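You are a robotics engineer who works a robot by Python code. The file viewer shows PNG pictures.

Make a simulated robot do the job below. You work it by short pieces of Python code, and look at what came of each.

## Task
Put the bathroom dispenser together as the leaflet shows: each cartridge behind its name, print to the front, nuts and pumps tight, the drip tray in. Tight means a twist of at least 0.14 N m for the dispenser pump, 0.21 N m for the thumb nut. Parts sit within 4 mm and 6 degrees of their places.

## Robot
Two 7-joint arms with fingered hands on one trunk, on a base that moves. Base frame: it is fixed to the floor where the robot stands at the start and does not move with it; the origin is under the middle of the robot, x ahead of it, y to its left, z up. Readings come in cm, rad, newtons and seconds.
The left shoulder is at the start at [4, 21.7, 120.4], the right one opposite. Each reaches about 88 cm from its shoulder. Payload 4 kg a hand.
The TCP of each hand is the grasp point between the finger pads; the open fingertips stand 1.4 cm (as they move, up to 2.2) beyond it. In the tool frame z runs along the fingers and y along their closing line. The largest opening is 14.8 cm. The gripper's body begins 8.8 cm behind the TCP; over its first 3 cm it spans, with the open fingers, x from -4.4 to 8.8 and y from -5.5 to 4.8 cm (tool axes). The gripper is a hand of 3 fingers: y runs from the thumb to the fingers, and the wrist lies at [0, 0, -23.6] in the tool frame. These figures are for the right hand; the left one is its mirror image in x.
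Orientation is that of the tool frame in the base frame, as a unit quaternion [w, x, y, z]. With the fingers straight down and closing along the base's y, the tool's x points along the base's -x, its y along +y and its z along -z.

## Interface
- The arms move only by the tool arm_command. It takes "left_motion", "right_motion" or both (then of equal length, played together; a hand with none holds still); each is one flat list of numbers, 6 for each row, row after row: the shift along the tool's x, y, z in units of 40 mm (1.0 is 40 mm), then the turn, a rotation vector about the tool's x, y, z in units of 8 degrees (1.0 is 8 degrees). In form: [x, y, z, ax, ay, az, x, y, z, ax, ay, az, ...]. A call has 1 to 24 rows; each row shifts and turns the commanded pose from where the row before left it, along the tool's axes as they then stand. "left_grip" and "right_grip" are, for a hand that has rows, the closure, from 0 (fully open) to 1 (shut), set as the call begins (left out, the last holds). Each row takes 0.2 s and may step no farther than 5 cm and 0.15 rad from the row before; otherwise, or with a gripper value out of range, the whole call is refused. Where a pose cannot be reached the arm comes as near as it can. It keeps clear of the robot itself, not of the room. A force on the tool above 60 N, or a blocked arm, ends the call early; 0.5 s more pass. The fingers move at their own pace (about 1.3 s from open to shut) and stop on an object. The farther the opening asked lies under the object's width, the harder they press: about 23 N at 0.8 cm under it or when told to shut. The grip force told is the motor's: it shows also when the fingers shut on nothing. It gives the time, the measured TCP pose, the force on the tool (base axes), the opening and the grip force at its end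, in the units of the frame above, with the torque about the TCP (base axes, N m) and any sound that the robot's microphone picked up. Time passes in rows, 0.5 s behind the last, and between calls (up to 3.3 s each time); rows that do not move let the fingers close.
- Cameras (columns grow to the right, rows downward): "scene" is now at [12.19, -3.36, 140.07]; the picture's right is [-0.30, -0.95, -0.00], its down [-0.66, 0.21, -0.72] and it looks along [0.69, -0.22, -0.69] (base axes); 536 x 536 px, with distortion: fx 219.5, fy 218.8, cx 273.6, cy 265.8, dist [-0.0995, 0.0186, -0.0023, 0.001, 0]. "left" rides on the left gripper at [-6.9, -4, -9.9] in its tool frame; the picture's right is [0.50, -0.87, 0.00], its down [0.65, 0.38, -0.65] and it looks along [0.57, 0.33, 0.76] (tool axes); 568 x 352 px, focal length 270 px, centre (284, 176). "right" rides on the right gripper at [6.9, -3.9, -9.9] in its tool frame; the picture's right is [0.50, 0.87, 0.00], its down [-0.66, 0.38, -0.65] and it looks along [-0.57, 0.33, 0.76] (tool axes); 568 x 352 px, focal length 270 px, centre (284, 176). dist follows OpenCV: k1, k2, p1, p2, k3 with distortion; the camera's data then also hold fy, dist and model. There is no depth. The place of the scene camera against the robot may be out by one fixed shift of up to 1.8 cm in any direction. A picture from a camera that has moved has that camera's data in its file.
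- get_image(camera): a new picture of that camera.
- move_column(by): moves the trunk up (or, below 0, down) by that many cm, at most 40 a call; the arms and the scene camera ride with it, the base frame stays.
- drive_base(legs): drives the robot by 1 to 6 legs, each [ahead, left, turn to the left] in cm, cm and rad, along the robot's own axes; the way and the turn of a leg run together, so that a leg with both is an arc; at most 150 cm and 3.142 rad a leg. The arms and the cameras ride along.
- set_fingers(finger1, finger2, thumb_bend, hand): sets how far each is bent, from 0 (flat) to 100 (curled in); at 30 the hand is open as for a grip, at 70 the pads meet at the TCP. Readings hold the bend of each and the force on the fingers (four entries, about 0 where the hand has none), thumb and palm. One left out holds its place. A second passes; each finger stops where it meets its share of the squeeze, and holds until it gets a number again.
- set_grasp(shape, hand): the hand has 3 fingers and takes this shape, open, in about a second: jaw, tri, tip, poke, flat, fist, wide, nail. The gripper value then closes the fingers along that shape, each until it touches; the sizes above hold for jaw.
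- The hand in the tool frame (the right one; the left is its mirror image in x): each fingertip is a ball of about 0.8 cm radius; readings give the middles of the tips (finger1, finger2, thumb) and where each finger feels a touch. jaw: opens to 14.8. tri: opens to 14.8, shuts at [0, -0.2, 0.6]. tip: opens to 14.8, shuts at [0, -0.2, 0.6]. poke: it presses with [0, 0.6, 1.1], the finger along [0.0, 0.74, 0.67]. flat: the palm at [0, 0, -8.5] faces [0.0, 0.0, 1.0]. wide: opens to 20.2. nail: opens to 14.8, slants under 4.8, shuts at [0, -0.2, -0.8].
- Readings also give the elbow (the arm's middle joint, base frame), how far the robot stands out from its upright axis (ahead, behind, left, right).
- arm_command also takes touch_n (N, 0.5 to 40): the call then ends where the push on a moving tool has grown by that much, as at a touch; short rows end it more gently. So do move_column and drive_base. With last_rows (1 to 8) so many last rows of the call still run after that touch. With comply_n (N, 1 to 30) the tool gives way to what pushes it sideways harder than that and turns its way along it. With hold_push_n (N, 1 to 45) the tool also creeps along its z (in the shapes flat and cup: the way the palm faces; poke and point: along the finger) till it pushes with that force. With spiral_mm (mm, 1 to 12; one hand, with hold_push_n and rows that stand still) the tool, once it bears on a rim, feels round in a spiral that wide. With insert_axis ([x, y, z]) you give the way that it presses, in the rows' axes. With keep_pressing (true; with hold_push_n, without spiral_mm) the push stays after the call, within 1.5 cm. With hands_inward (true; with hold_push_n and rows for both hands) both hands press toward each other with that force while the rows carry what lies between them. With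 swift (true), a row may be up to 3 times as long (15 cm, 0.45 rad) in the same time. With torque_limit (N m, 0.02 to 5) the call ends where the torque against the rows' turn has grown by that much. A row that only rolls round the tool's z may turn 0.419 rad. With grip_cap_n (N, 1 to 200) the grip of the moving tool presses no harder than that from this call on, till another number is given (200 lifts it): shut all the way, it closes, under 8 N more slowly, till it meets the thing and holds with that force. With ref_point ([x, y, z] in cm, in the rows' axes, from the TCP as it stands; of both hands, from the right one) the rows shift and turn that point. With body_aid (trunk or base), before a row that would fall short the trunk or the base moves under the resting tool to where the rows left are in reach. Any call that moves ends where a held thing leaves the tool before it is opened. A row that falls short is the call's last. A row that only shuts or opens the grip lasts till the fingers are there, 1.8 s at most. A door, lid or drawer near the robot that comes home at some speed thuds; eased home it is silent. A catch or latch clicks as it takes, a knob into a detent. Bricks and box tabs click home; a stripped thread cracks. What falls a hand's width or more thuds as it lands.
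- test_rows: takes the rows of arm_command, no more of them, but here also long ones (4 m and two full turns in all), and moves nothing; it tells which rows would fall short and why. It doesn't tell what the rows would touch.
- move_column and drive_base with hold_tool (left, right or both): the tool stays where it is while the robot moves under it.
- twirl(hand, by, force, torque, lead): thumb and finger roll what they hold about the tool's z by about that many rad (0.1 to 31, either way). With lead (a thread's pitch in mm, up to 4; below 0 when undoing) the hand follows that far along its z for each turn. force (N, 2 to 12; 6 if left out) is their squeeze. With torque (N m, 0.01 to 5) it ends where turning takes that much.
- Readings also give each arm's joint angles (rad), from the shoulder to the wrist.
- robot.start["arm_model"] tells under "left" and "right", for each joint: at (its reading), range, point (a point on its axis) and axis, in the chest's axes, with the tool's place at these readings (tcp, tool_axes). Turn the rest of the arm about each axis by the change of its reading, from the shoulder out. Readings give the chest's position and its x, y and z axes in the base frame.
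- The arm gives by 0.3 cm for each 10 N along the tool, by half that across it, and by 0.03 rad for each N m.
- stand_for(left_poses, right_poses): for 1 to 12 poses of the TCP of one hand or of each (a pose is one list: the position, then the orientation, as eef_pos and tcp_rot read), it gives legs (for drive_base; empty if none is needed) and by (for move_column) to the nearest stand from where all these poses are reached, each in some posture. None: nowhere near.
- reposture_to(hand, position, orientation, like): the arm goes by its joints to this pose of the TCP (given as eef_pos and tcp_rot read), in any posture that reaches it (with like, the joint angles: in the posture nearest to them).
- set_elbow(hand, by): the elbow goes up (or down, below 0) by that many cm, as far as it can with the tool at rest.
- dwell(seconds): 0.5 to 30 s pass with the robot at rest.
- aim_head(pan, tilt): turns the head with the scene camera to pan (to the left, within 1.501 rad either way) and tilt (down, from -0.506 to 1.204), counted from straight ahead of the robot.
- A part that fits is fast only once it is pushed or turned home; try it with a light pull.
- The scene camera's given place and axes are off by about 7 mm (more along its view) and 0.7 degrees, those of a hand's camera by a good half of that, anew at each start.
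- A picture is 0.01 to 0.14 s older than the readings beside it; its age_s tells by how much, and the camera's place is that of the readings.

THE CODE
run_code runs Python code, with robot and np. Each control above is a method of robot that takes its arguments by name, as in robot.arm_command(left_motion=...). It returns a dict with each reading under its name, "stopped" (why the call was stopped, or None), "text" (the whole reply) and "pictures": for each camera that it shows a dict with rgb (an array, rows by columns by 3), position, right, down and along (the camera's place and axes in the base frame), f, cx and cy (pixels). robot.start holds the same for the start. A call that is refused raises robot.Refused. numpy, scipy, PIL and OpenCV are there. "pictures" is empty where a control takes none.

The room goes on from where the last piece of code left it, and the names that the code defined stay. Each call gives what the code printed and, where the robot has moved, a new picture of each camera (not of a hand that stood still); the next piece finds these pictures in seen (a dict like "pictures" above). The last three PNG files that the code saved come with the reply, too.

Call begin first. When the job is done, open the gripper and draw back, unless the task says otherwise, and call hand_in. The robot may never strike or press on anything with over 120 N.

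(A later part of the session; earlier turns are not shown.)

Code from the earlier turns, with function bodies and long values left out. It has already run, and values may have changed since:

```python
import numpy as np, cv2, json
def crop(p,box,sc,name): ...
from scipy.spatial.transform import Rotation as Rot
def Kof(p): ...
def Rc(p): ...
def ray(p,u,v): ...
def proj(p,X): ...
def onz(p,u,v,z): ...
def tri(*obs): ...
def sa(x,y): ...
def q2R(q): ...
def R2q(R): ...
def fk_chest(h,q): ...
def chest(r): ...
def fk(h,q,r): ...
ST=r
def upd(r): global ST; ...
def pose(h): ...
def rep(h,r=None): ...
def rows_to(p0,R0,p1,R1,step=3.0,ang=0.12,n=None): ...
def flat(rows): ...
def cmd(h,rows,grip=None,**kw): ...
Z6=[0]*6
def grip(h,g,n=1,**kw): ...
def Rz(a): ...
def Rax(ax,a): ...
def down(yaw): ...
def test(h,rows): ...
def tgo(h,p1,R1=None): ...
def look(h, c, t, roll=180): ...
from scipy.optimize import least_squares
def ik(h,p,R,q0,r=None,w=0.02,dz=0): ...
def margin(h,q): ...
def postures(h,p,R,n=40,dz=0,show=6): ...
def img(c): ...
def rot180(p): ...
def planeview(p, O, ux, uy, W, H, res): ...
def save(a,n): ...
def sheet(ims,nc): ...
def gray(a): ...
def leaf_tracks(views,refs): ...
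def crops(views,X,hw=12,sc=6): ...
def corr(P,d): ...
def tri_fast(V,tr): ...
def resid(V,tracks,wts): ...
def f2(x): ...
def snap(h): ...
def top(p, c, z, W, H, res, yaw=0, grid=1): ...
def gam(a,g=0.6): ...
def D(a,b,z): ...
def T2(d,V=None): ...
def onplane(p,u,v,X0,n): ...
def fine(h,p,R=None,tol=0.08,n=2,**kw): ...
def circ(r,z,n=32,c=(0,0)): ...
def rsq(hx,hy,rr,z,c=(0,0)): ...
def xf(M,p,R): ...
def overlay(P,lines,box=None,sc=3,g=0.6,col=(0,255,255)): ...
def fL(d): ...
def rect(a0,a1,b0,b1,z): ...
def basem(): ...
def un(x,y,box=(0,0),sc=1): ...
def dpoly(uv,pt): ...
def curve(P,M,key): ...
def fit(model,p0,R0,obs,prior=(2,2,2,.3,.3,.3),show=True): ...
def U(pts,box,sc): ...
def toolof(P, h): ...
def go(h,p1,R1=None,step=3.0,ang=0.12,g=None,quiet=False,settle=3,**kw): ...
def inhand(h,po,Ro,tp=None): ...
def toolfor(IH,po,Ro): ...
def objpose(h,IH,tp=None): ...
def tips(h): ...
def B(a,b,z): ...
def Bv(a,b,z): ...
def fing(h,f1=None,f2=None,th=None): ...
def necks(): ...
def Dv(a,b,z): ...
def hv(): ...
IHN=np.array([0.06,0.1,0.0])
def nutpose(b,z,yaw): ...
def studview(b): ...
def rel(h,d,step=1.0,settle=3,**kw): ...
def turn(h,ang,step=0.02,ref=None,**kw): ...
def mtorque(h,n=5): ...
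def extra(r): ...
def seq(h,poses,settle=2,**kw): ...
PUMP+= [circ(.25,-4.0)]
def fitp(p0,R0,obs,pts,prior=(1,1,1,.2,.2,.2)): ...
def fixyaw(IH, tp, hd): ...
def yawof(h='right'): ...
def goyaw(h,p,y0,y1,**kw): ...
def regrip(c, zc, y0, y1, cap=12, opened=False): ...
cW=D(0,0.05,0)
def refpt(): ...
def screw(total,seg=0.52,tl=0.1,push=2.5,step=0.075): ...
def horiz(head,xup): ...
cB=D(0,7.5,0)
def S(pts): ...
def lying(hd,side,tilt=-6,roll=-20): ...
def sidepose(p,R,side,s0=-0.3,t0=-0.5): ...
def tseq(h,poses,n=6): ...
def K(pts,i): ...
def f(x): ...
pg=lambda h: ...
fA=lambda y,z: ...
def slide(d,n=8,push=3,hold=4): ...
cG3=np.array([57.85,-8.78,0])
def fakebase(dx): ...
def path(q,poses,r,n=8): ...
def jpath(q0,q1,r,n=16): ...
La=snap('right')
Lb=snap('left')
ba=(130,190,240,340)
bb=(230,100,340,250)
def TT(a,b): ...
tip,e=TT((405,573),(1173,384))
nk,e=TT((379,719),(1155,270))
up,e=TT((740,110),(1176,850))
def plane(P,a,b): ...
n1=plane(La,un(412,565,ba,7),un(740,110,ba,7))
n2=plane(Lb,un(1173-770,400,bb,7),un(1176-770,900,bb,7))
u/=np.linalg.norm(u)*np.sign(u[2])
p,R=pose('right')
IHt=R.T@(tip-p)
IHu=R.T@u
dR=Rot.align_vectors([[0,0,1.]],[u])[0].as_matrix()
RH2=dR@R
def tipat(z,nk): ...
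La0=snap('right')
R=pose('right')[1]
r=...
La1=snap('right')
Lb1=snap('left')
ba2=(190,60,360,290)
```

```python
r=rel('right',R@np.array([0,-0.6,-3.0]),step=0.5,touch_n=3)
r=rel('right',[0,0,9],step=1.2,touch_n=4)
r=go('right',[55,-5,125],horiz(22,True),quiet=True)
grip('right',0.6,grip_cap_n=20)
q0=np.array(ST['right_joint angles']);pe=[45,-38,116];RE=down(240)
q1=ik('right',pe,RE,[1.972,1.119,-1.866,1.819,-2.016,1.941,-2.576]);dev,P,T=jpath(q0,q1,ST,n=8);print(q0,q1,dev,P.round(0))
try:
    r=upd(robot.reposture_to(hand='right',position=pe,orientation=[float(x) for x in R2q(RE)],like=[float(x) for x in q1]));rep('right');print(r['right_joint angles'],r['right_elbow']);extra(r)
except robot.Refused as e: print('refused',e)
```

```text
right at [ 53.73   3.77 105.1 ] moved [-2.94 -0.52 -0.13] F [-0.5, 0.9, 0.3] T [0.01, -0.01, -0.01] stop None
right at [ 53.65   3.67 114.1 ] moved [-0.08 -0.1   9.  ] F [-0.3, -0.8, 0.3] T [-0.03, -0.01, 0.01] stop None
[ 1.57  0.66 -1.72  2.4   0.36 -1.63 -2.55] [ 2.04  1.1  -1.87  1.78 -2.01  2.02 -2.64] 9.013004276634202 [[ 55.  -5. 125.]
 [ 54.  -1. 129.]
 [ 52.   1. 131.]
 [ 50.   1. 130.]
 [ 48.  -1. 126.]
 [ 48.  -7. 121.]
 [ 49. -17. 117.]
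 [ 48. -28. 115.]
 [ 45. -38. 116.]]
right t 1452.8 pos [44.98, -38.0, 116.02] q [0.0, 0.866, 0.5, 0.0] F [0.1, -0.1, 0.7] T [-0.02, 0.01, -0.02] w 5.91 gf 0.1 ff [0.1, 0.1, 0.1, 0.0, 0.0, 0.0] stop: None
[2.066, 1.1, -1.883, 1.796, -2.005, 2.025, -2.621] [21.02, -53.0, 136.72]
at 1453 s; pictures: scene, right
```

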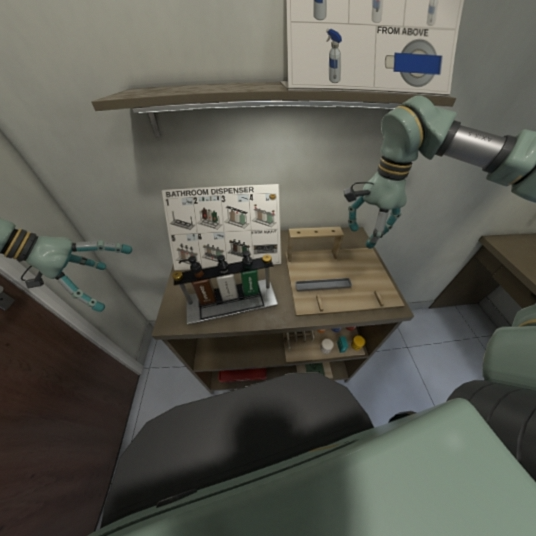

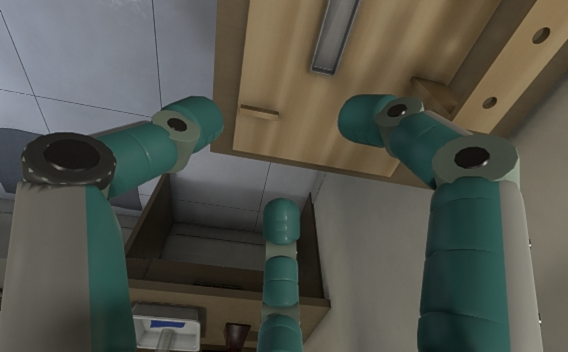

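```python
pLe,RLe=look('left',D(-25,40,114),D(-9,5,106),180);print(pLe)
r=go('left',pLe,RLe)
r=go('right',[44,-30,110],down(200))
r=upd(robot.drive_base(legs=[[9,0,0]]));print(r['robot x, y, heading'],r['stopped'],pose('right')[0],pose('left')[0]);extra(r)
grip('right',0.5,grip_cap_n=20)
tseq('right',[(np.r_[cB[:2],110.5],down(200)),(np.r_[cB[:2],102],down(208)),(np.r_[cB[:2],102],down(90)),(np.r_[cB[:2],102],down(-45))])
r=go('right',np.r_[cB[:2],110.5],down(200));V1=snap('right')
r=goyaw('right',np.r_[cB[:2],110.5],200,120);V2=snap('right')
r=goyaw('right',np.r_[cB[:2],110.5],120,20);V3=snap('right');print(ST['right_joint angles'])
bx=(190,30,350,190)
save(np.hstack([overlay(P,[],bx,4) for P in (V1,V2,V3)]),'a.png')
```

```text
[ 38.93  28.02 110.94]
left at [ 39.23  28.01 110.8 ] err [ 0.3  -0.01 -0.14] ang 0.3 F [-0.2, 0.1, 0.2] w 14.78 q [1.058, 1.44, -0.96, 2.203, -1.644, 1.293, 1.258] el [10.5, 57.88, 126.26] stop None
right at [ 44.06 -30.01 110.04] err [ 0.06 -0.01  0.04] ang 0.3 F [0.1, -0.1, -0.3] w 5.91 q [1.819, 1.009, -1.73, 1.967, -2.042, 1.906, -1.587] el [25.06, -51.06, 133.35] stop None
[8.58, -0.06, 0.003] None [ 53.06 -30.14 110.16] [ 48.01  28.24 110.93]
every row is in reach
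right fingertips at the last pose, as now bent (base frame): [[57.1, 10.2, 101.4], [62.7, 4.8, 101.6], [55.1, 2.8, 101.4]]
right at [ 58.37   6.11 110.59] err [0.13 0.07 0.09] ang 0.2 F [0.6, 0.7, 0.0] w 7.4 q [1.735, 0.058, -1.613, 1.414, -2.016, 1.897, -1.176] el [48.93, -20.23, 133.91] stop None
[1.553, 0.051, -1.347, 1.429, -2.424, 2.239, 1.794]
at 1472 s; pictures: scene, right, left, a.png
```

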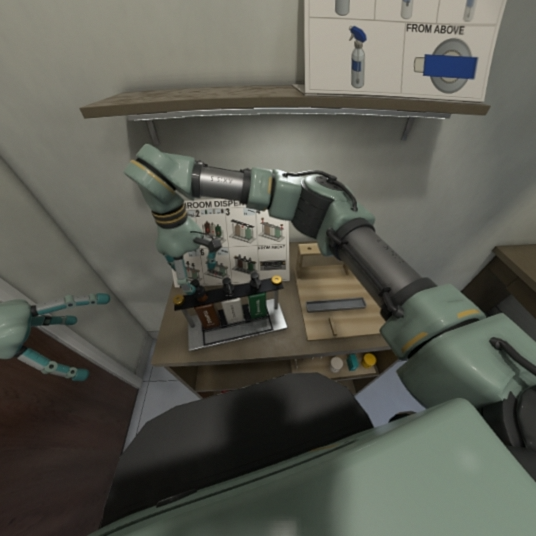

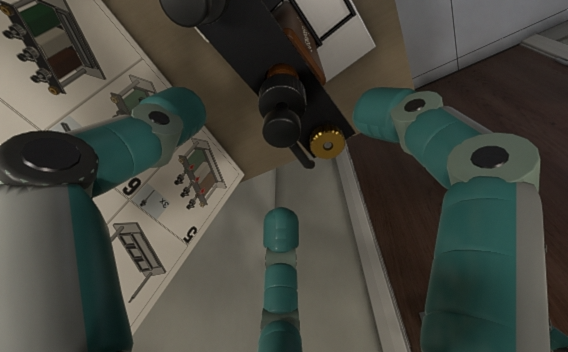

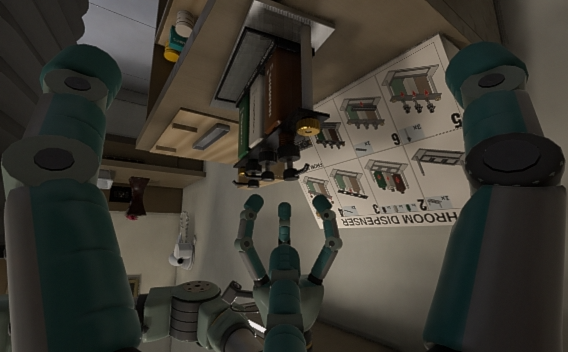

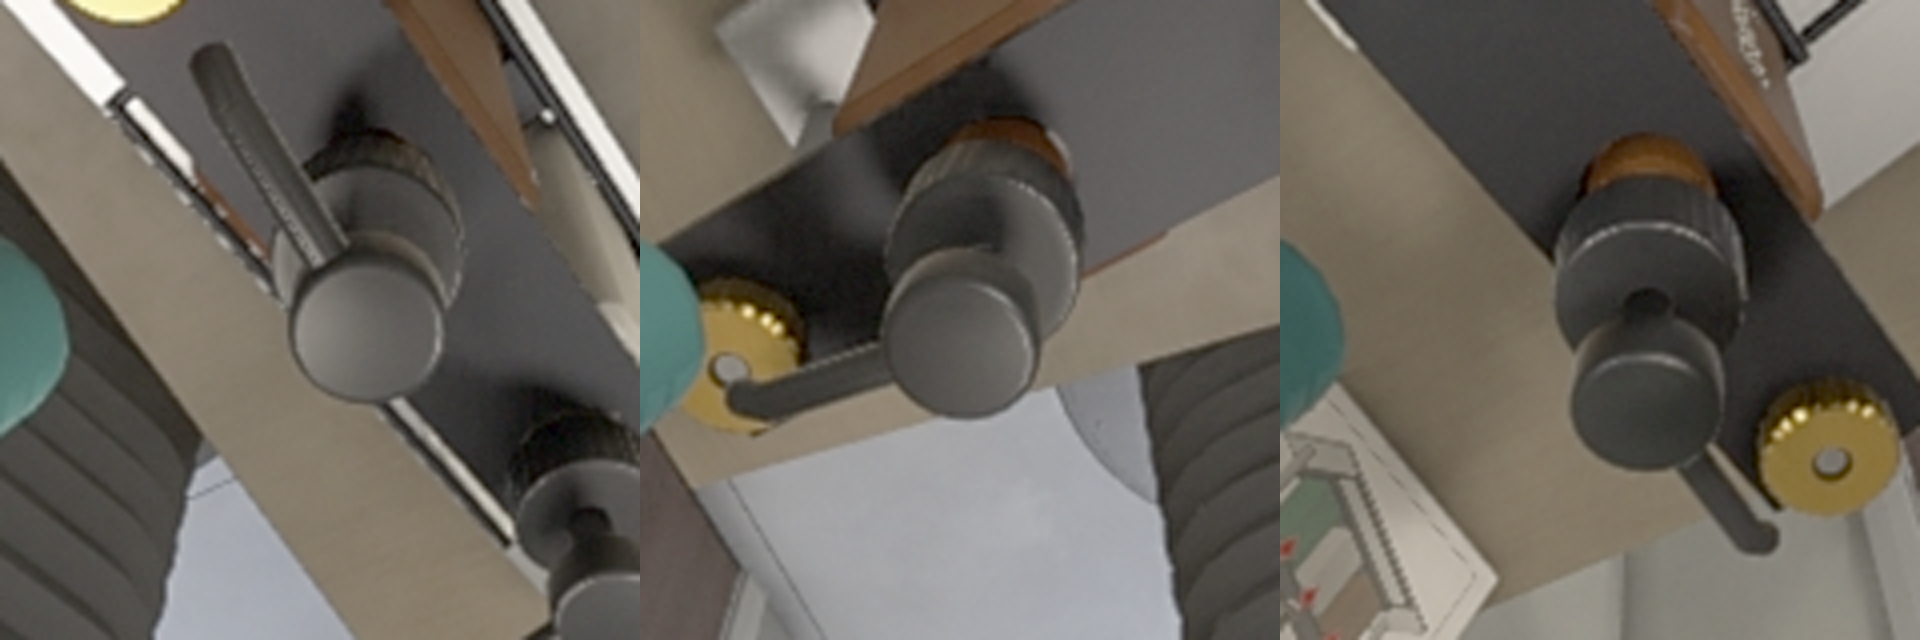

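```python
obs=[(V1,(0,1),K([(272,255),(305,165),(365,141),(420,160),(455,205),(466,250),(452,298)],0)),
     (V1,(2,3),K([(289,325),(310,382),(366,403),(425,380),(445,325),(430,265),(380,236)],0)),
     (V2,(0,1),K([(886,255),(905,195),(945,150),(995,138),(1045,155),(1078,205),(1080,275),(1050,328)],1)),
     (V2,(2,3),K([(882,335),(902,395),(962,418),(1020,395),(1040,345),(1030,285),(970,247),(910,270)],1)),
     (V3,(0,1),K([(1555,280),(1562,225),(1595,187),(1650,174),(1705,190),(1738,235),(1745,295),(1728,345)],2)),
     (V3,(2,3),K([(1570,400),(1590,450),(1647,471),(1705,450),(1724,400),(1712,340),(1585,345)],2)),
     (V1,4,K([(325,245),(235,110)],0)),(V2,4,K([(870,365),(780,398)],1)),(V3,4,K([(1700,470),(1745,528)],2))]
pB2,RB2=fitp(np.r_[cB[:2],103.1],Rz(80),obs,[],prior=(1,1,1,.3,.3,.3))
hB=np.degrees(np.arctan2(RB2[1,0],RB2[0,0]));print(RB2[:,2],hB)
nb=[(V1,K([(325,143),(365,128),(410,145)],0)),(V3,K([(1587,175),(1610,145),(1650,132),(1692,147),(1716,185)],2)),(V2,K([(950,140),(1000,117),(1045,130),(1068,165)],1))]
def f(x):
    c=np.c_[x[0]+x[2]*np.cos(np.linspace(0,6.283,60)),x[1]+x[2]*np.sin(np.linspace(0,6.283,60)),np.full(60,100.3)]
    return [dpoly(proj(P,c),pt) for P,pp in nb for pt in pp]
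so=least_squares(f,np.r_[cB[:2],1.25]);print('neck',so.x,so.fun.std(),cB)
M=xf(PUMP,pB2,RB2)
save(np.hstack([overlay(P,M,bx,4) for P in (V1,V2,V3)]),'a.png')
```

```text
fit [ 58.42   6.17 103.21] euler [80.75  4.97  2.49] rms 0.96 max 2.3
[0.06 0.08 1.  ] 80.74787316920164
neck [58.23  5.99  1.31] 0.5178297814661159 [58.24  6.04  0.  ]
at 1472 s; pictures: a.png
```

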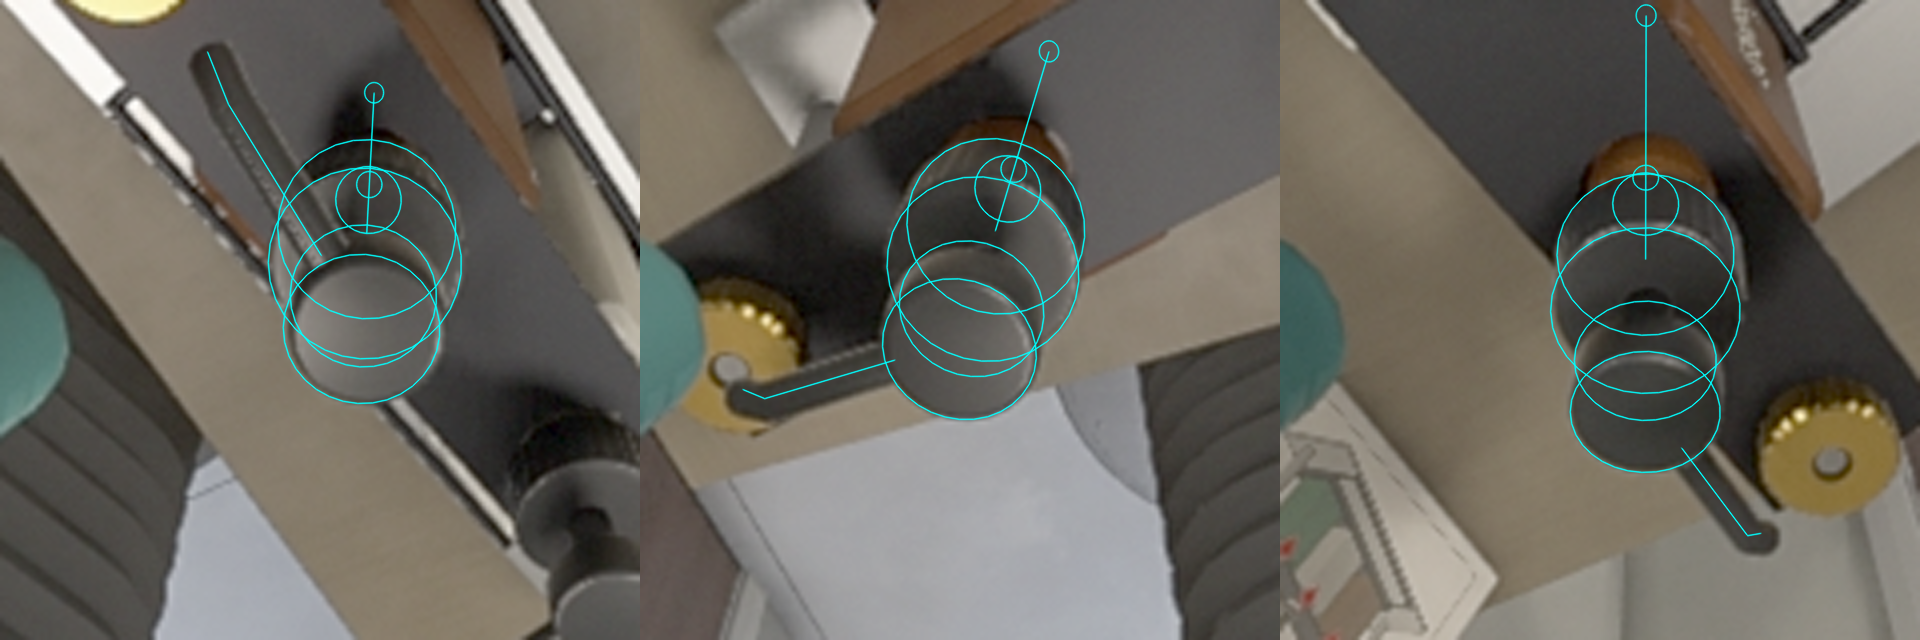

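```python
cB2=np.array([58.23,6.0,0]);y0=97
dR=Rot.align_vectors([RB2[:,2]],[[0,0,1.]])[0].as_matrix();Rg=dR@down(y0)
hB=np.degrees(np.arctan2(*(dR.T@RB2)[1::-1,0]));print(hB)
grip('right',0.69,grip_cap_n=20)
pg=lambda h:pB2+RB2[:,2]*h-Rg@IHN
r=go('right',pg(6.6),Rg,step=1.0)
r=go('right',pg(2.2),Rg,step=0.8,touch_n=2.5)
if not r['stopped']:
    r=go('right',pg(0.65),Rg,step=0.4,touch_n=2.5)
    grip('right',1.0,grip_cap_n=4);tips('right');grip('right',1.0,n=3,grip_cap_n=10);tips('right')
    ref=np.array([0.1,0.13,0])
    fB=lambda y,z:np.r_[cB2[:2],z]-down(y)@ref
    r=go('right',fB(y0,104.6),down(y0),step=0.3,ang=0.03,touch_n=3);tips('right')
    y1=y0+168-hB
    for y in np.linspace(y0,y1,5)[1:]:
        r=go('right',fB(y,104.6),down(y),ang=0.09,settle=0 if y<y1-1 else 4,quiet=y<y1-1,touch_n=4)
        if r['stopped']:break
V5=snap('right');L5=snap('left');bx=(170,70,370,270)
p,R=pose('right');M=xf(PUMP,p+R@(ref+[0,0,0.5]),Rz(168))
save(np.hstack([overlay(V5,M,bx,4),overlay(L5,[],(230,130,330,230),8)]),'a.png')
```

```text
80.63964569185967
right at [ 58.79   6.77 109.73] err [-0.09  0.01 -0.03] ang 0.3 F [-0.1, 0.2, -0.2] w 4.43 q [1.691, -0.028, -1.592, 1.262, -2.112, 2.053, 0.478] el [49.01, -17.34, 132.73] stop None
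right at [ 58.6    6.48 105.51] err [-0.03  0.07  0.12] ang 0.4 F [0.6, 0.3, 0.8] w 4.43 q [1.611, -0.012, -1.607, 1.292, -2.147, 1.995, 0.522] el [49.34, -18.2, 130.14] stop None
right at [ 58.58   6.34 103.83] err [ 0.03  0.05 -0.01] ang 0.3 F [0.3, -0.2, 0.4] w 4.43 q [1.573, -0.016, -1.614, 1.292, -2.182, 1.988, 0.531] el [49.61, -17.98, 128.97] stop None
tips r [2.2  2.07 2.13] z [0.67 0.65 0.56] ff [3.9, 3.9, 0.0, 0.0, 3.7, 0.0] w 2.75 F [0.4, -1.0, 0.7]
tips r [2.16 2.   2.05] z [0.45 0.58 0.54] ff [8.5, 8.8, 0.0, 0.0, 9.4, 0.0] w 2.8 F [0.2, 1.1, 0.2]
right at [ 58.28   6.26 104.43] err [-0.07  0.14 -0.17] ang 0.4 F [0.5, 0.6, -0.5] w 2.8 q [1.553, 0.059, -1.553, 1.435, -2.217, 1.927, 0.637] el [49.48, -20.95, 127.99] stop None
tips r [2.16 2.   2.05] z [0.45 0.58 0.54] ff [8.5, 8.9, 0.0, 0.0, 9.4, 0.0] w 2.8 F [0.5, 0.6, -0.5]
right at [ 58.08   6.28 104.47] err [-0.04  0.16 -0.13] ang 0.3 F [-0.7, -0.6, 0.2] w 2.71 q [1.663, 0.056, -1.716, 1.443, -1.997, 1.735, -0.801] el [49.54, -20.86, 131.35] stop None
at 1491 s; pictures: scene, right, a.png
```

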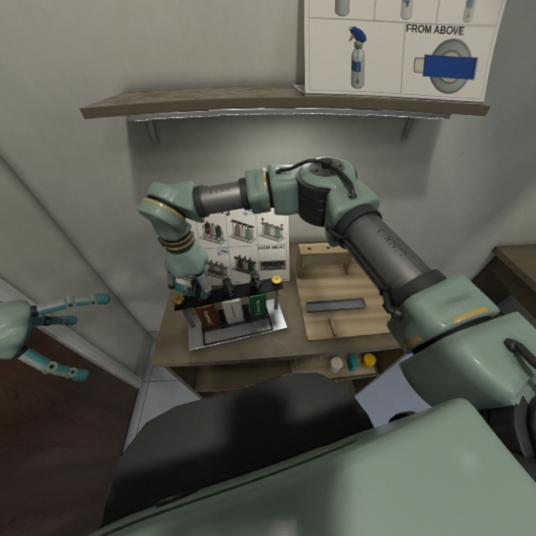

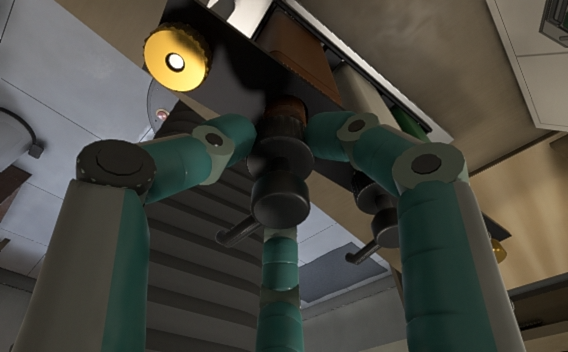

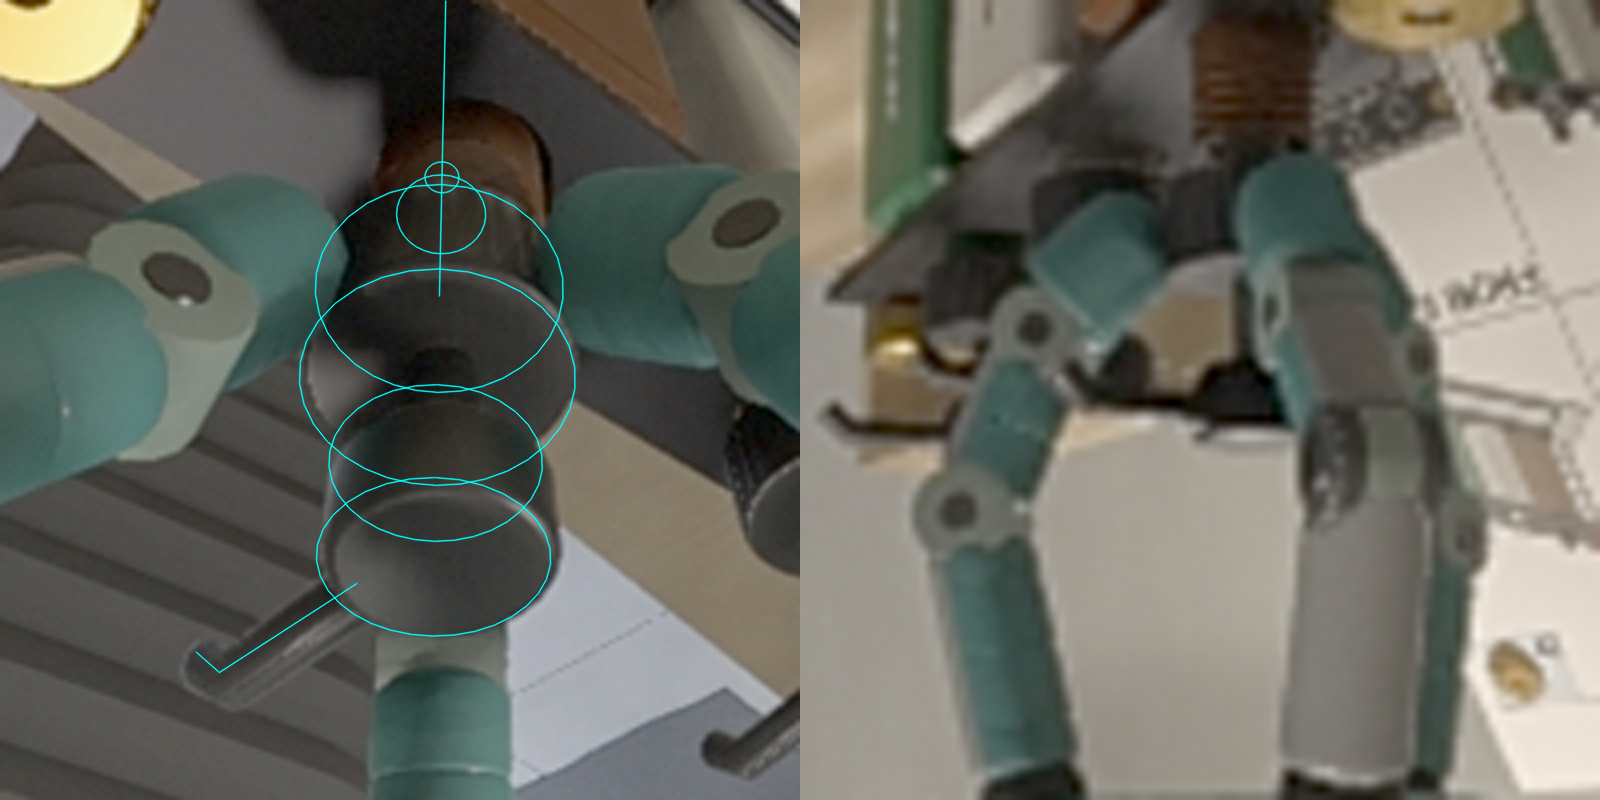

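```python
r=go('right',[58.17,6.05,104.3],down(183),step=0.1)
r=rel('right',[0,0,-1.5],step=0.15,touch_n=2.5)
r=cmd('right',[Z6]*6,hold_push_n=2.5);rep('right')
V6=snap('right');L6=snap('left')
p,R=pose('right');M=xf(PUMP,p+R@(ref+[0,0,0.5]),Rz(167))
save(np.hstack([overlay(V6,M,bx,4),overlay(L6,[],(230,130,330,230),8)]),'a.png')
```

```text
right at [ 58.11   5.78 104.45] err [-0.06 -0.27  0.15] ang 0.5 F [0.5, 0.0, -0.4] w 2.69 q [1.66, 0.066, -1.716, 1.456, -2.004, 1.73, -0.78] el [49.19, -21.2, 131.41] stop None
right at [ 58.33   5.93 102.97] moved [ 0.22  0.15 -1.48] F [-0.1, -0.5, 1.9] T [0.01, -0.02, -0.02] stop stopped in row 13 (right hand): the force on the tool changed by as much as was asked; the commanded pose now lies on the row's line, as far along as the tool got
  > stopped in row 13 (right hand): the force on the tool changed by as much as was asked; the commanded pose now lies on the row's line, as far along as the tool got
right t 1497.0 pos [58.32, 5.9, 102.96] q [-0.001, 1.0, 0.029, 0.003] F [0.5, -0.8, 3.1] T [0.02, 0.01, 0.06] w 2.75 gf 10.2 ff [8.8, 9.1, 0.0, 0.0, 10.1, 0.0] stop: None
at 1497 s; pictures: scene, right, a.png
```

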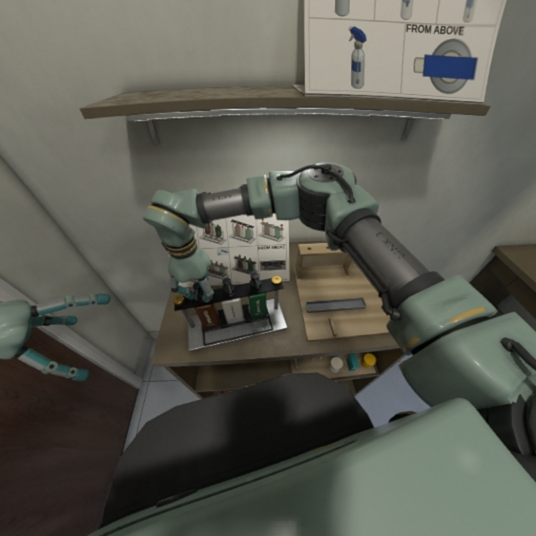

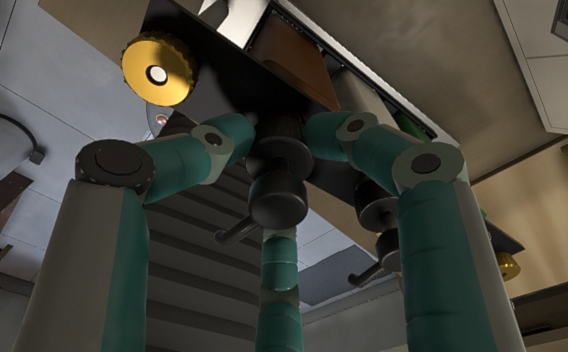

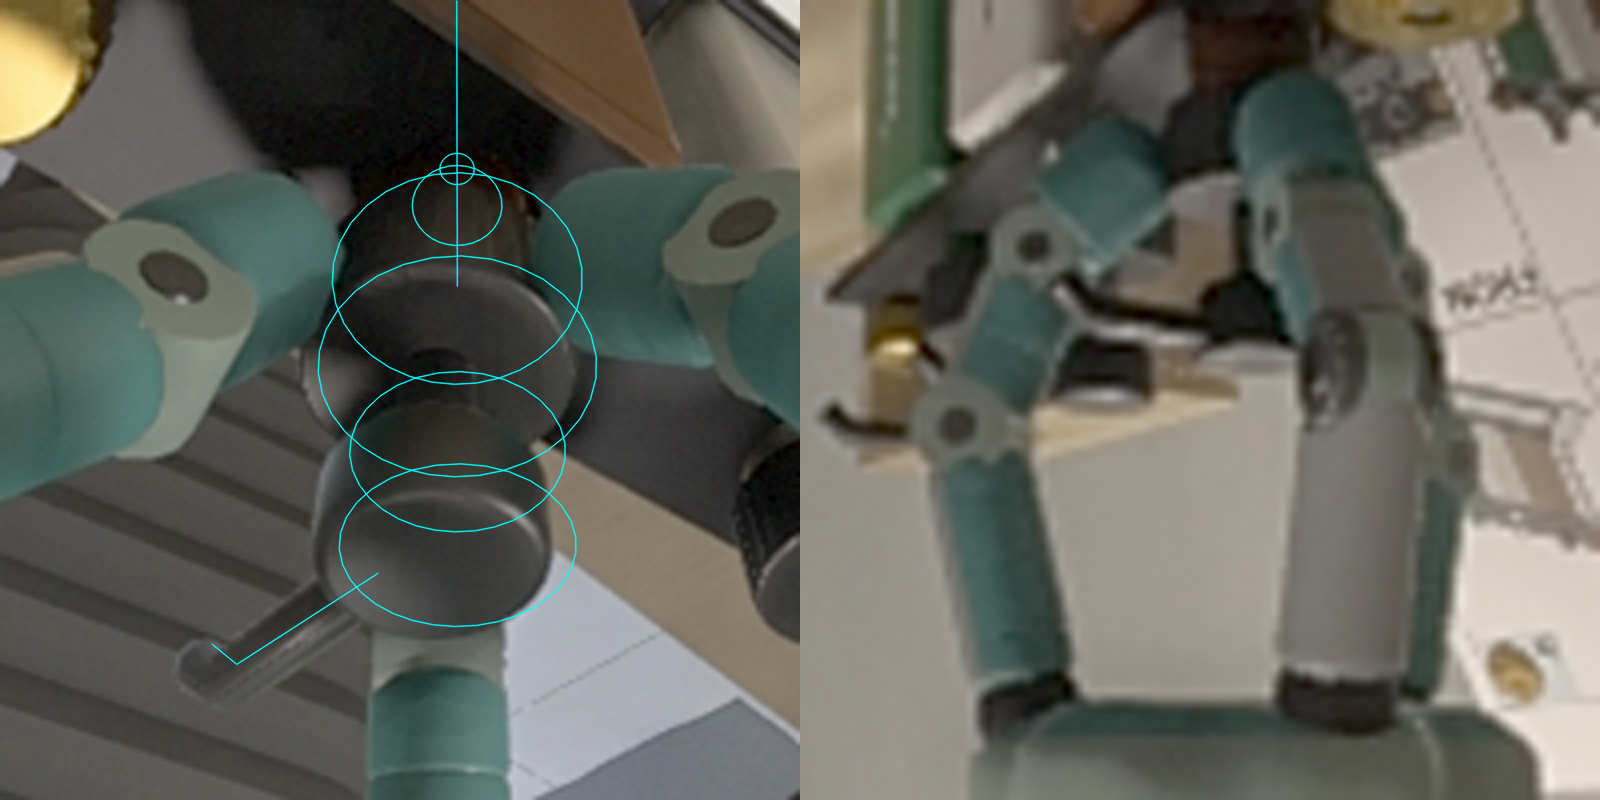

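```python
grip('right',1.0,n=2,grip_cap_n=12)
r=cmd('right',[Z6]*5,hold_push_n=4);rep('right');print(yawof())
dB1,r=screw(np.radians(222),tl=0.09)
cB3=np.array([58.27,5.95,0])
if not r['stopped']:
    regrip(cB3,102.1,yawof(),211)
    dB2,r=screw(np.radians(246),tl=0.09)
```

```text
right t 1498.6 pos [58.31, 5.89, 102.92] q [-0.001, 1.0, 0.03, 0.003] F [0.3, 0.4, 4.1] T [0.0, 0.02, -0.04] w 2.79 gf 12.7 ff [10.2, 10.9, 0.0, 0.0, 12.4, 0.1] stop: None
-176.56296860398015
ref [0.13 0.03 0.  ]
turned 0.518 T [-0.01, -0.02, 0.02] F [-0.7, -0.8, 1.4] ff [10.2, 11.0, 0.1, 0.0, 12.3, 0.1] z 102.92 stop None
turned 0.520 T [-0.03, 0.0, 0.04] F [-0.4, -1.0, 3.2] ff [10.8, 11.5, 0.0, 0.0, 12.1, 0.0] z 102.83 stop None
turned 0.522 T [-0.01, 0.04, 0.03] F [-1.8, 0.1, 0.6] ff [10.8, 11.7, 0.0, 0.1, 11.8, 0.0] z 102.96 stop None
turned 0.517 T [0.04, 0.04, 0.01] F [-1.9, 1.8, 1.4] ff [10.6, 12.3, 0.0, 0.1, 11.2, 0.0] z 102.93 stop None
turned 0.525 T [0.04, 0.01, 0.02] F [-1.3, 1.6, 1.7] ff [11.4, 11.6, 0.1, 0.0, 12.0, 0.1] z 102.79 stop None
turned 0.521 T [0.04, 0.02, 0.02] F [-2.3, 2.4, 1.0] ff [11.2, 11.2, 0.1, 0.1, 11.2, 0.1] z 102.9 stop None
turned 0.521 T [0.05, 0.02, 0.07] F [-0.5, 2.3, 2.2] ff [10.9, 10.7, 0.0, 0.1, 11.9, 0.0] z 102.8 stop None
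turned 0.231 T [0.06, 0.0, 0.0] F [0.0, 2.5, 4.0] ff [10.8, 11.3, 0.1, 0.0, 11.7, 0.1] z 102.77 stop None
total turned 222.1 deg yaw -38.644410400954335
right at [ 58.4    5.65 108.83] moved [-0.05 -0.03  6.14] F [0.0, 0.8, 0.1] T [0.03, -0.01, -0.01] stop None
right at [ 58.     5.99 102.77] err [-0.17 -0.01 -0.03] ang 0.2 F [-0.2, 0.0, 0.1] w 4.56 q [1.667, 0.051, -1.791, 1.449, -1.941, 1.635, -1.227] el [49.34, -20.44, 131.77] stop None
tips r [2.2  1.97 1.84] z [0.67 0.57 0.58] ff [11.2, 10.0, 0.0, 0.0, 10.4, 0.0] w 2.56 F [-0.2, -0.2, 0.5]
ref [0.19 0.26 0.  ]
turned 0.521 T [0.01, -0.06, 0.01] F [0.7, 1.0, 2.4] ff [12.3, 10.3, 0.1, 0.0, 10.7, 0.0] z 102.6 stop None
turned 0.521 T [0.02, 0.02, 0.05] F [0.2, 1.0, 3.5] ff [11.2, 10.4, 0.0, 0.0, 10.6, 0.0] z 102.43 stop None
turned 0.520 T [0.0, 0.04, 0.03] F [0.7, 0.1, 2.0] ff [12.7, 10.8, 0.1, 0.0, 11.5, 0.1] z 102.48 stop None
turned 0.516 T [0.01, 0.0, 0.05] F [0.5, 0.6, 2.9] ff [12.4, 11.1, 0.0, 0.0, 10.8, 0.0] z 102.5 stop None
turned 0.525 T [0.01, -0.03, 0.02] F [0.4, 1.0, 1.7] ff [12.8, 10.3, 0.0, 0.0, 10.3, 0.0] z 102.42 stop None
turned 0.517 T [0.0, 0.0, 0.05] F [0.5, 0.4, 3.3] ff [13.1, 10.9, 0.0, 0.1, 10.7, 0.0] z 102.35 stop None
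turned 0.526 T [-0.01, -0.01, 0.04] F [0.7, 0.5, 1.3] ff [12.7, 10.7, 0.0, 0.0, 10.3, 0.0] z 102.41 stop None
turned 0.521 T [-0.02, 0.0, 0.01] F [-0.5, 0.4, 3.4] ff [13.3, 10.1, 0.0, 0.1, 10.5, 0.0] z 102.41 stop None
turned 0.122 T [0.01, 0.01, 0.04] F [0.3, 0.9, 2.9] ff [12.9, 9.5, 0.0, 0.0, 10.2, 0.0] z 102.42 stop None
total turned 245.8 deg yaw -34.55011196574657
at 1551 s; pictures: scene, right
```

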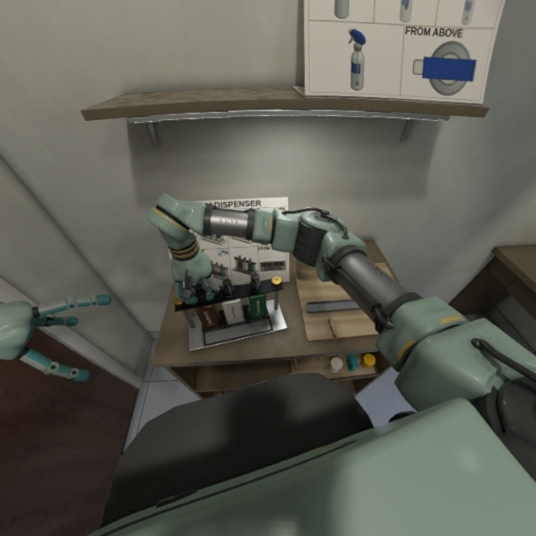

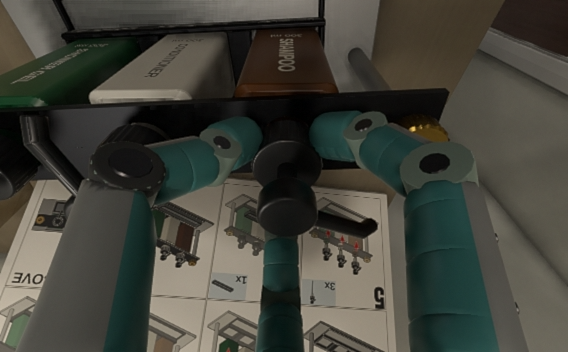

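```python
regrip(cB3,101.9,yawof(),211)
dB3,r=screw(np.radians(234),tl=0.09)
grip('right',1.0,n=3,grip_cap_n=18);tips('right')
tot=np.degrees(dB1+dB2+dB3);ya=yawof()
for i in range(9):
    T1=mtorque('right',3);print('total %.1f'%(tot+ya-yawof()))
    if T1[2]>0.2 or yawof()<-50: break
    r=turn('right',0.06,0.015,ref=refpt(),torque_limit=0.12,hold_push_n=2)
```

```text
right at [ 58.49   5.58 108.43] moved [ 0.28 -0.03  6.17] F [-0.1, -0.4, 0.3] T [-0.02, 0.01, 0.0] stop None
right at [ 58.32   5.94 102.43] err [ 0.15 -0.06 -0.17] ang 0.1 F [-0.3, -1.0, 0.0] w 4.63 q [1.676, 0.045, -1.812, 1.438, -1.915, 1.611, -1.229] el [49.13, -20.37, 132.07] stop None
tips r [2.19 2.26 1.87] z [0.55 0.62 0.46] ff [9.4, 10.5, 0.0, 0.0, 9.9, 0.1] w 2.72 F [-0.7, 0.2, -0.1]
ref [0.02 0.34 0.  ]
turned 0.522 T [-0.02, 0.03, 0.06] F [-1.0, 0.3, 2.7] ff [9.9, 11.3, 0.1, 0.0, 10.1, 0.1] z 102.49 stop None
turned 0.521 T [0.02, 0.03, 0.02] F [-1.8, 0.1, 3.2] ff [9.3, 13.0, 0.0, 0.0, 10.0, 0.1] z 102.4 stop None
turned 0.518 T [0.02, 0.05, 0.04] F [-2.0, 2.4, 0.8] ff [9.2, 12.6, 0.0, 0.1, 9.7, 0.0] z 102.43 stop None
turned 0.520 T [0.06, 0.05, 0.0] F [-5.0, 2.2, 2.6] ff [10.8, 12.8, 0.1, 0.0, 8.6, 0.0] z 102.38 stop None
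turned 0.524 T [0.08, 0.06, 0.03] F [-1.3, 5.7, 1.8] ff [10.0, 13.1, 0.1, 0.0, 8.5, 0.0] z 102.33 stop None
turned 0.516 T [0.05, 0.04, 0.06] F [-2.4, 4.2, 2.4] ff [10.7, 12.4, 0.1, 0.0, 7.4, 0.0] z 102.31 stop None
turned 0.519 T [0.0, 0.05, 0.04] F [-1.9, 4.7, 1.9] ff [11.4, 12.8, 0.1, 0.0, 8.0, 0.0] z 102.29 stop None
turned 0.443 T [0.05, 0.02, 0.08] F [-1.7, 3.9, 3.4] ff [11.7, 11.4, 0.1, 0.0, 8.6, 0.1] z 102.2 stop None
total turned 234.0 deg yaw -22.956986418449297
tips r [2.12 2.17 1.84] z [0.42 0.53 0.54] ff [16.4, 17.7, 0.0, 0.1, 13.3, 0.0] w 2.81 F [-1.2, 4.2, 2.2]
mean T [0.02, 0.023, 0.08] F [-1.31  4.46  1.53]
total 701.9
turned 0.055 T [0.05, -0.02, 0.1] F [-2.2, 5.3, 2.1] ff [17.0, 17.6, 0.0, 0.0, 13.2, 0.0] z 102.18 stop None
mean T [0.053, 0.01, 0.107] F [-1.88  4.8   1.69]
total 705.2
turned 0.060 T [0.07, 0.0, 0.16] F [-1.7, 4.7, 2.3] ff [17.3, 18.4, 0.1, 0.0, 12.8, 0.0] z 102.12 stop None
mean T [0.037, 0.013, 0.157] F [-1.46  4.73  2.96]
total 708.8
turned 0.054 T [0.05, -0.02, 0.17] F [-1.4, 4.9, 2.0] ff [17.4, 18.0, 0.0, 0.1, 12.8, 0.0] z 102.12 stop None
mean T [0.04, 0.023, 0.17] F [-1.68  4.75  2.54]
total 712.1
turned 0.056 T [0.04, 0.04, 0.2] F [-2.7, 3.5, 3.3] ff [17.6, 17.7, 0.1, 0.1, 13.6, 0.0] z 102.11 stop None
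mean T [0.043, 0.033, 0.203] F [-2.44  3.23  3.25]
total 715.4
at 1600 s; pictures: scene
```

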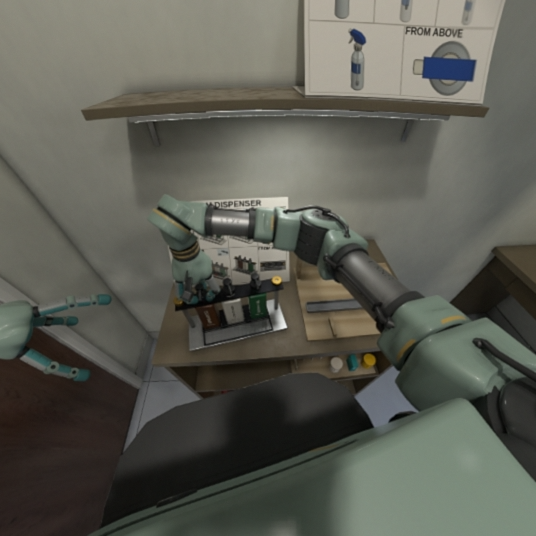

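```python
r=turn('right',0.05,0.015,ref=refpt(),torque_limit=0.08,hold_push_n=2)
T1=mtorque('right',4)
grip('right',0.69,grip_cap_n=20)
T0=mtorque('right',3)
rel('right',[0,0,109-pose('right')[0][2]],step=1.0,settle=0,touch_n=4)
grip('right',0.2)
PS=[]
for b in (7.5,0,-7.5):
    r=go('right',D(1,b,110),down(-31.6),quiet=True,settle=4);PS.append(snap('right'))
bx=(220,0,350,170)
ims=[]
for P,c in zip(PS,(cB3,cW+[0.1,0,0],cG3)):
    ims.append(overlay(P,[],bx,5))
save(np.hstack(ims),'a.png')
```

```text
turned 0.049 T [-0.02, 0.02, 0.2] F [-2.6, 4.3, 2.6] ff [18.2, 17.8, 0.0, 0.0, 12.8, 0.1] z 102.04 stop None
mean T [0.015, 0.02, 0.225] F [-1.83  3.72  3.23]
mean T [0.0, -0.007, -0.02] F [ 0.2  -0.32 -0.08]
right at [ 58.28   5.41 109.05] moved [ 0.16 -0.11  7.03] F [0.4, 0.2, -0.4] T [-0.01, 0.02, 0.0] stop None
at 1616 s; pictures: scene, right, a.png
```

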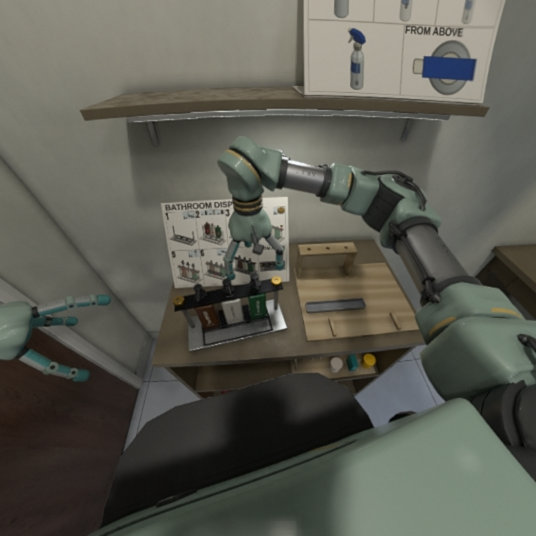

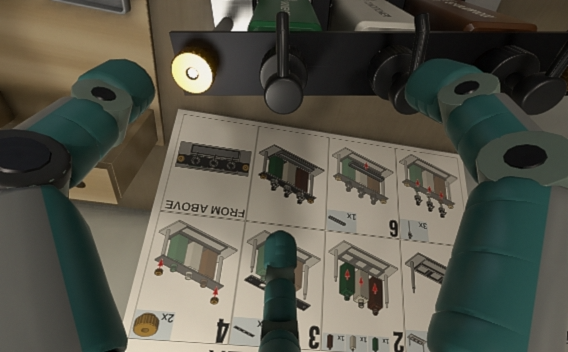

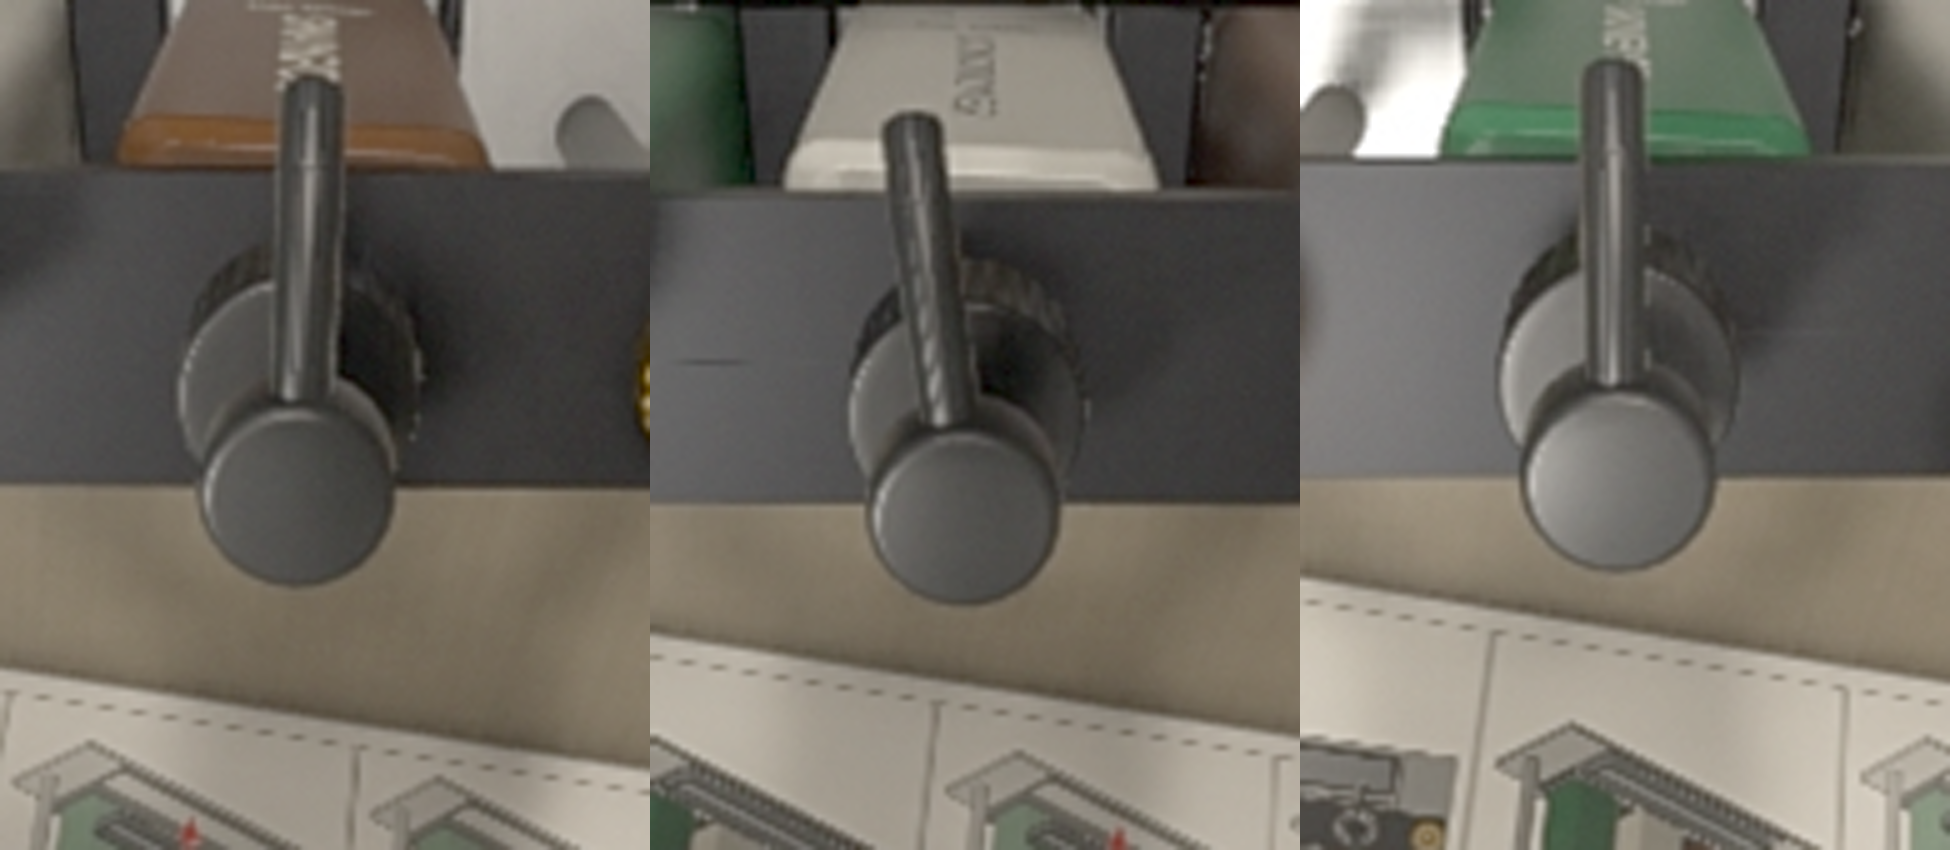

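```python
def unscrew(total,seg=0.8,step=0.075,pitch=0.3):
    done=0;ref=refpt();ref=0.5*(ref+np.array([0.1,0.13,0]))
    while done<total-0.03:
        a=min(seg,total-done);n=int(np.ceil(a/step));R0=pose('right')[1]
        rows=[[0,0,-pitch*a/(2*np.pi)/n/4,0,0,-np.degrees(a/n)/8]]*n
        r=cmd('right',rows,ref_point=[float(x) for x in ref],torque_limit=0.4)
        d=-Rot.from_matrix(R0.T@pose('right')[1]).as_rotvec()[2];done+=d
        print('back %.3f'%d,'T',r['right_ft_torque'],'F',r['right_force'],'z',pose('right')[0][2],r['stopped']);extra(r)
        if r['stopped']:break
    print('undone %.1f'%np.degrees(done),'yaw',yawof());return done,r
cW3=np.array([58.1,-1.42,0])
grip('right',0.69,grip_cap_n=20)
r=go('right',np.r_[cW3[:2],109],down(-28),quiet=True)
regrip(cW3,101.7,-28,-28,cap=16,opened=True)
u1,r=unscrew(np.radians(24),seg=0.14,step=0.03)
if not r['stopped']:
    grip('right',1.0,n=2,grip_cap_n=12)
    u1b,r=unscrew(np.radians(214))
```

```text
right at [ 58.15  -1.52 102.41] err [0.04 0.02 0.01] ang 0.4 F [-0.1, -0.5, -0.4] w 4.51 q [1.395, 0.255, -1.395, 1.625, -2.475, 2.115, 2.676] el [48.61, -27.85, 122.79] stop None
tips r [2.1  2.03 2.06] z [0.62 0.59 0.67] ff [11.2, 9.6, 0.0, 0.0, 10.3, 0.0] w 2.49 F [-0.5, 0.9, 0.2]
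back 0.131 T [0.0, 0.07, -0.11] F [-0.9, -0.3, -0.8] z 102.37 None
back 0.138 T [-0.01, 0.08, -0.18] F [-3.0, -0.8, -0.8] z 102.37 None
back 0.142 T [0.01, 0.06, -0.03] F [-2.6, -0.4, 0.6] z 102.42 None
undone 23.5 yaw -4.356733292807754
back 0.802 T [0.01, 0.06, -0.05] F [-2.8, -3.5, 0.3] z 102.33 None
back 0.803 T [-0.02, 0.07, -0.03] F [-2.2, -3.7, 0.4] z 102.47 None
back 0.800 T [-0.06, 0.03, -0.03] F [0.9, -1.2, 0.3] z 102.47 None
back 0.800 T [-0.08, -0.01, -0.04] F [1.0, -1.7, 0.4] z 102.44 None
back 0.530 T [-0.01, 0.03, -0.02] F [0.7, 0.7, 2.0] z 102.53 None
undone 214.0 yaw -150.20415200536658
at 1645 s; pictures: scene, right
```

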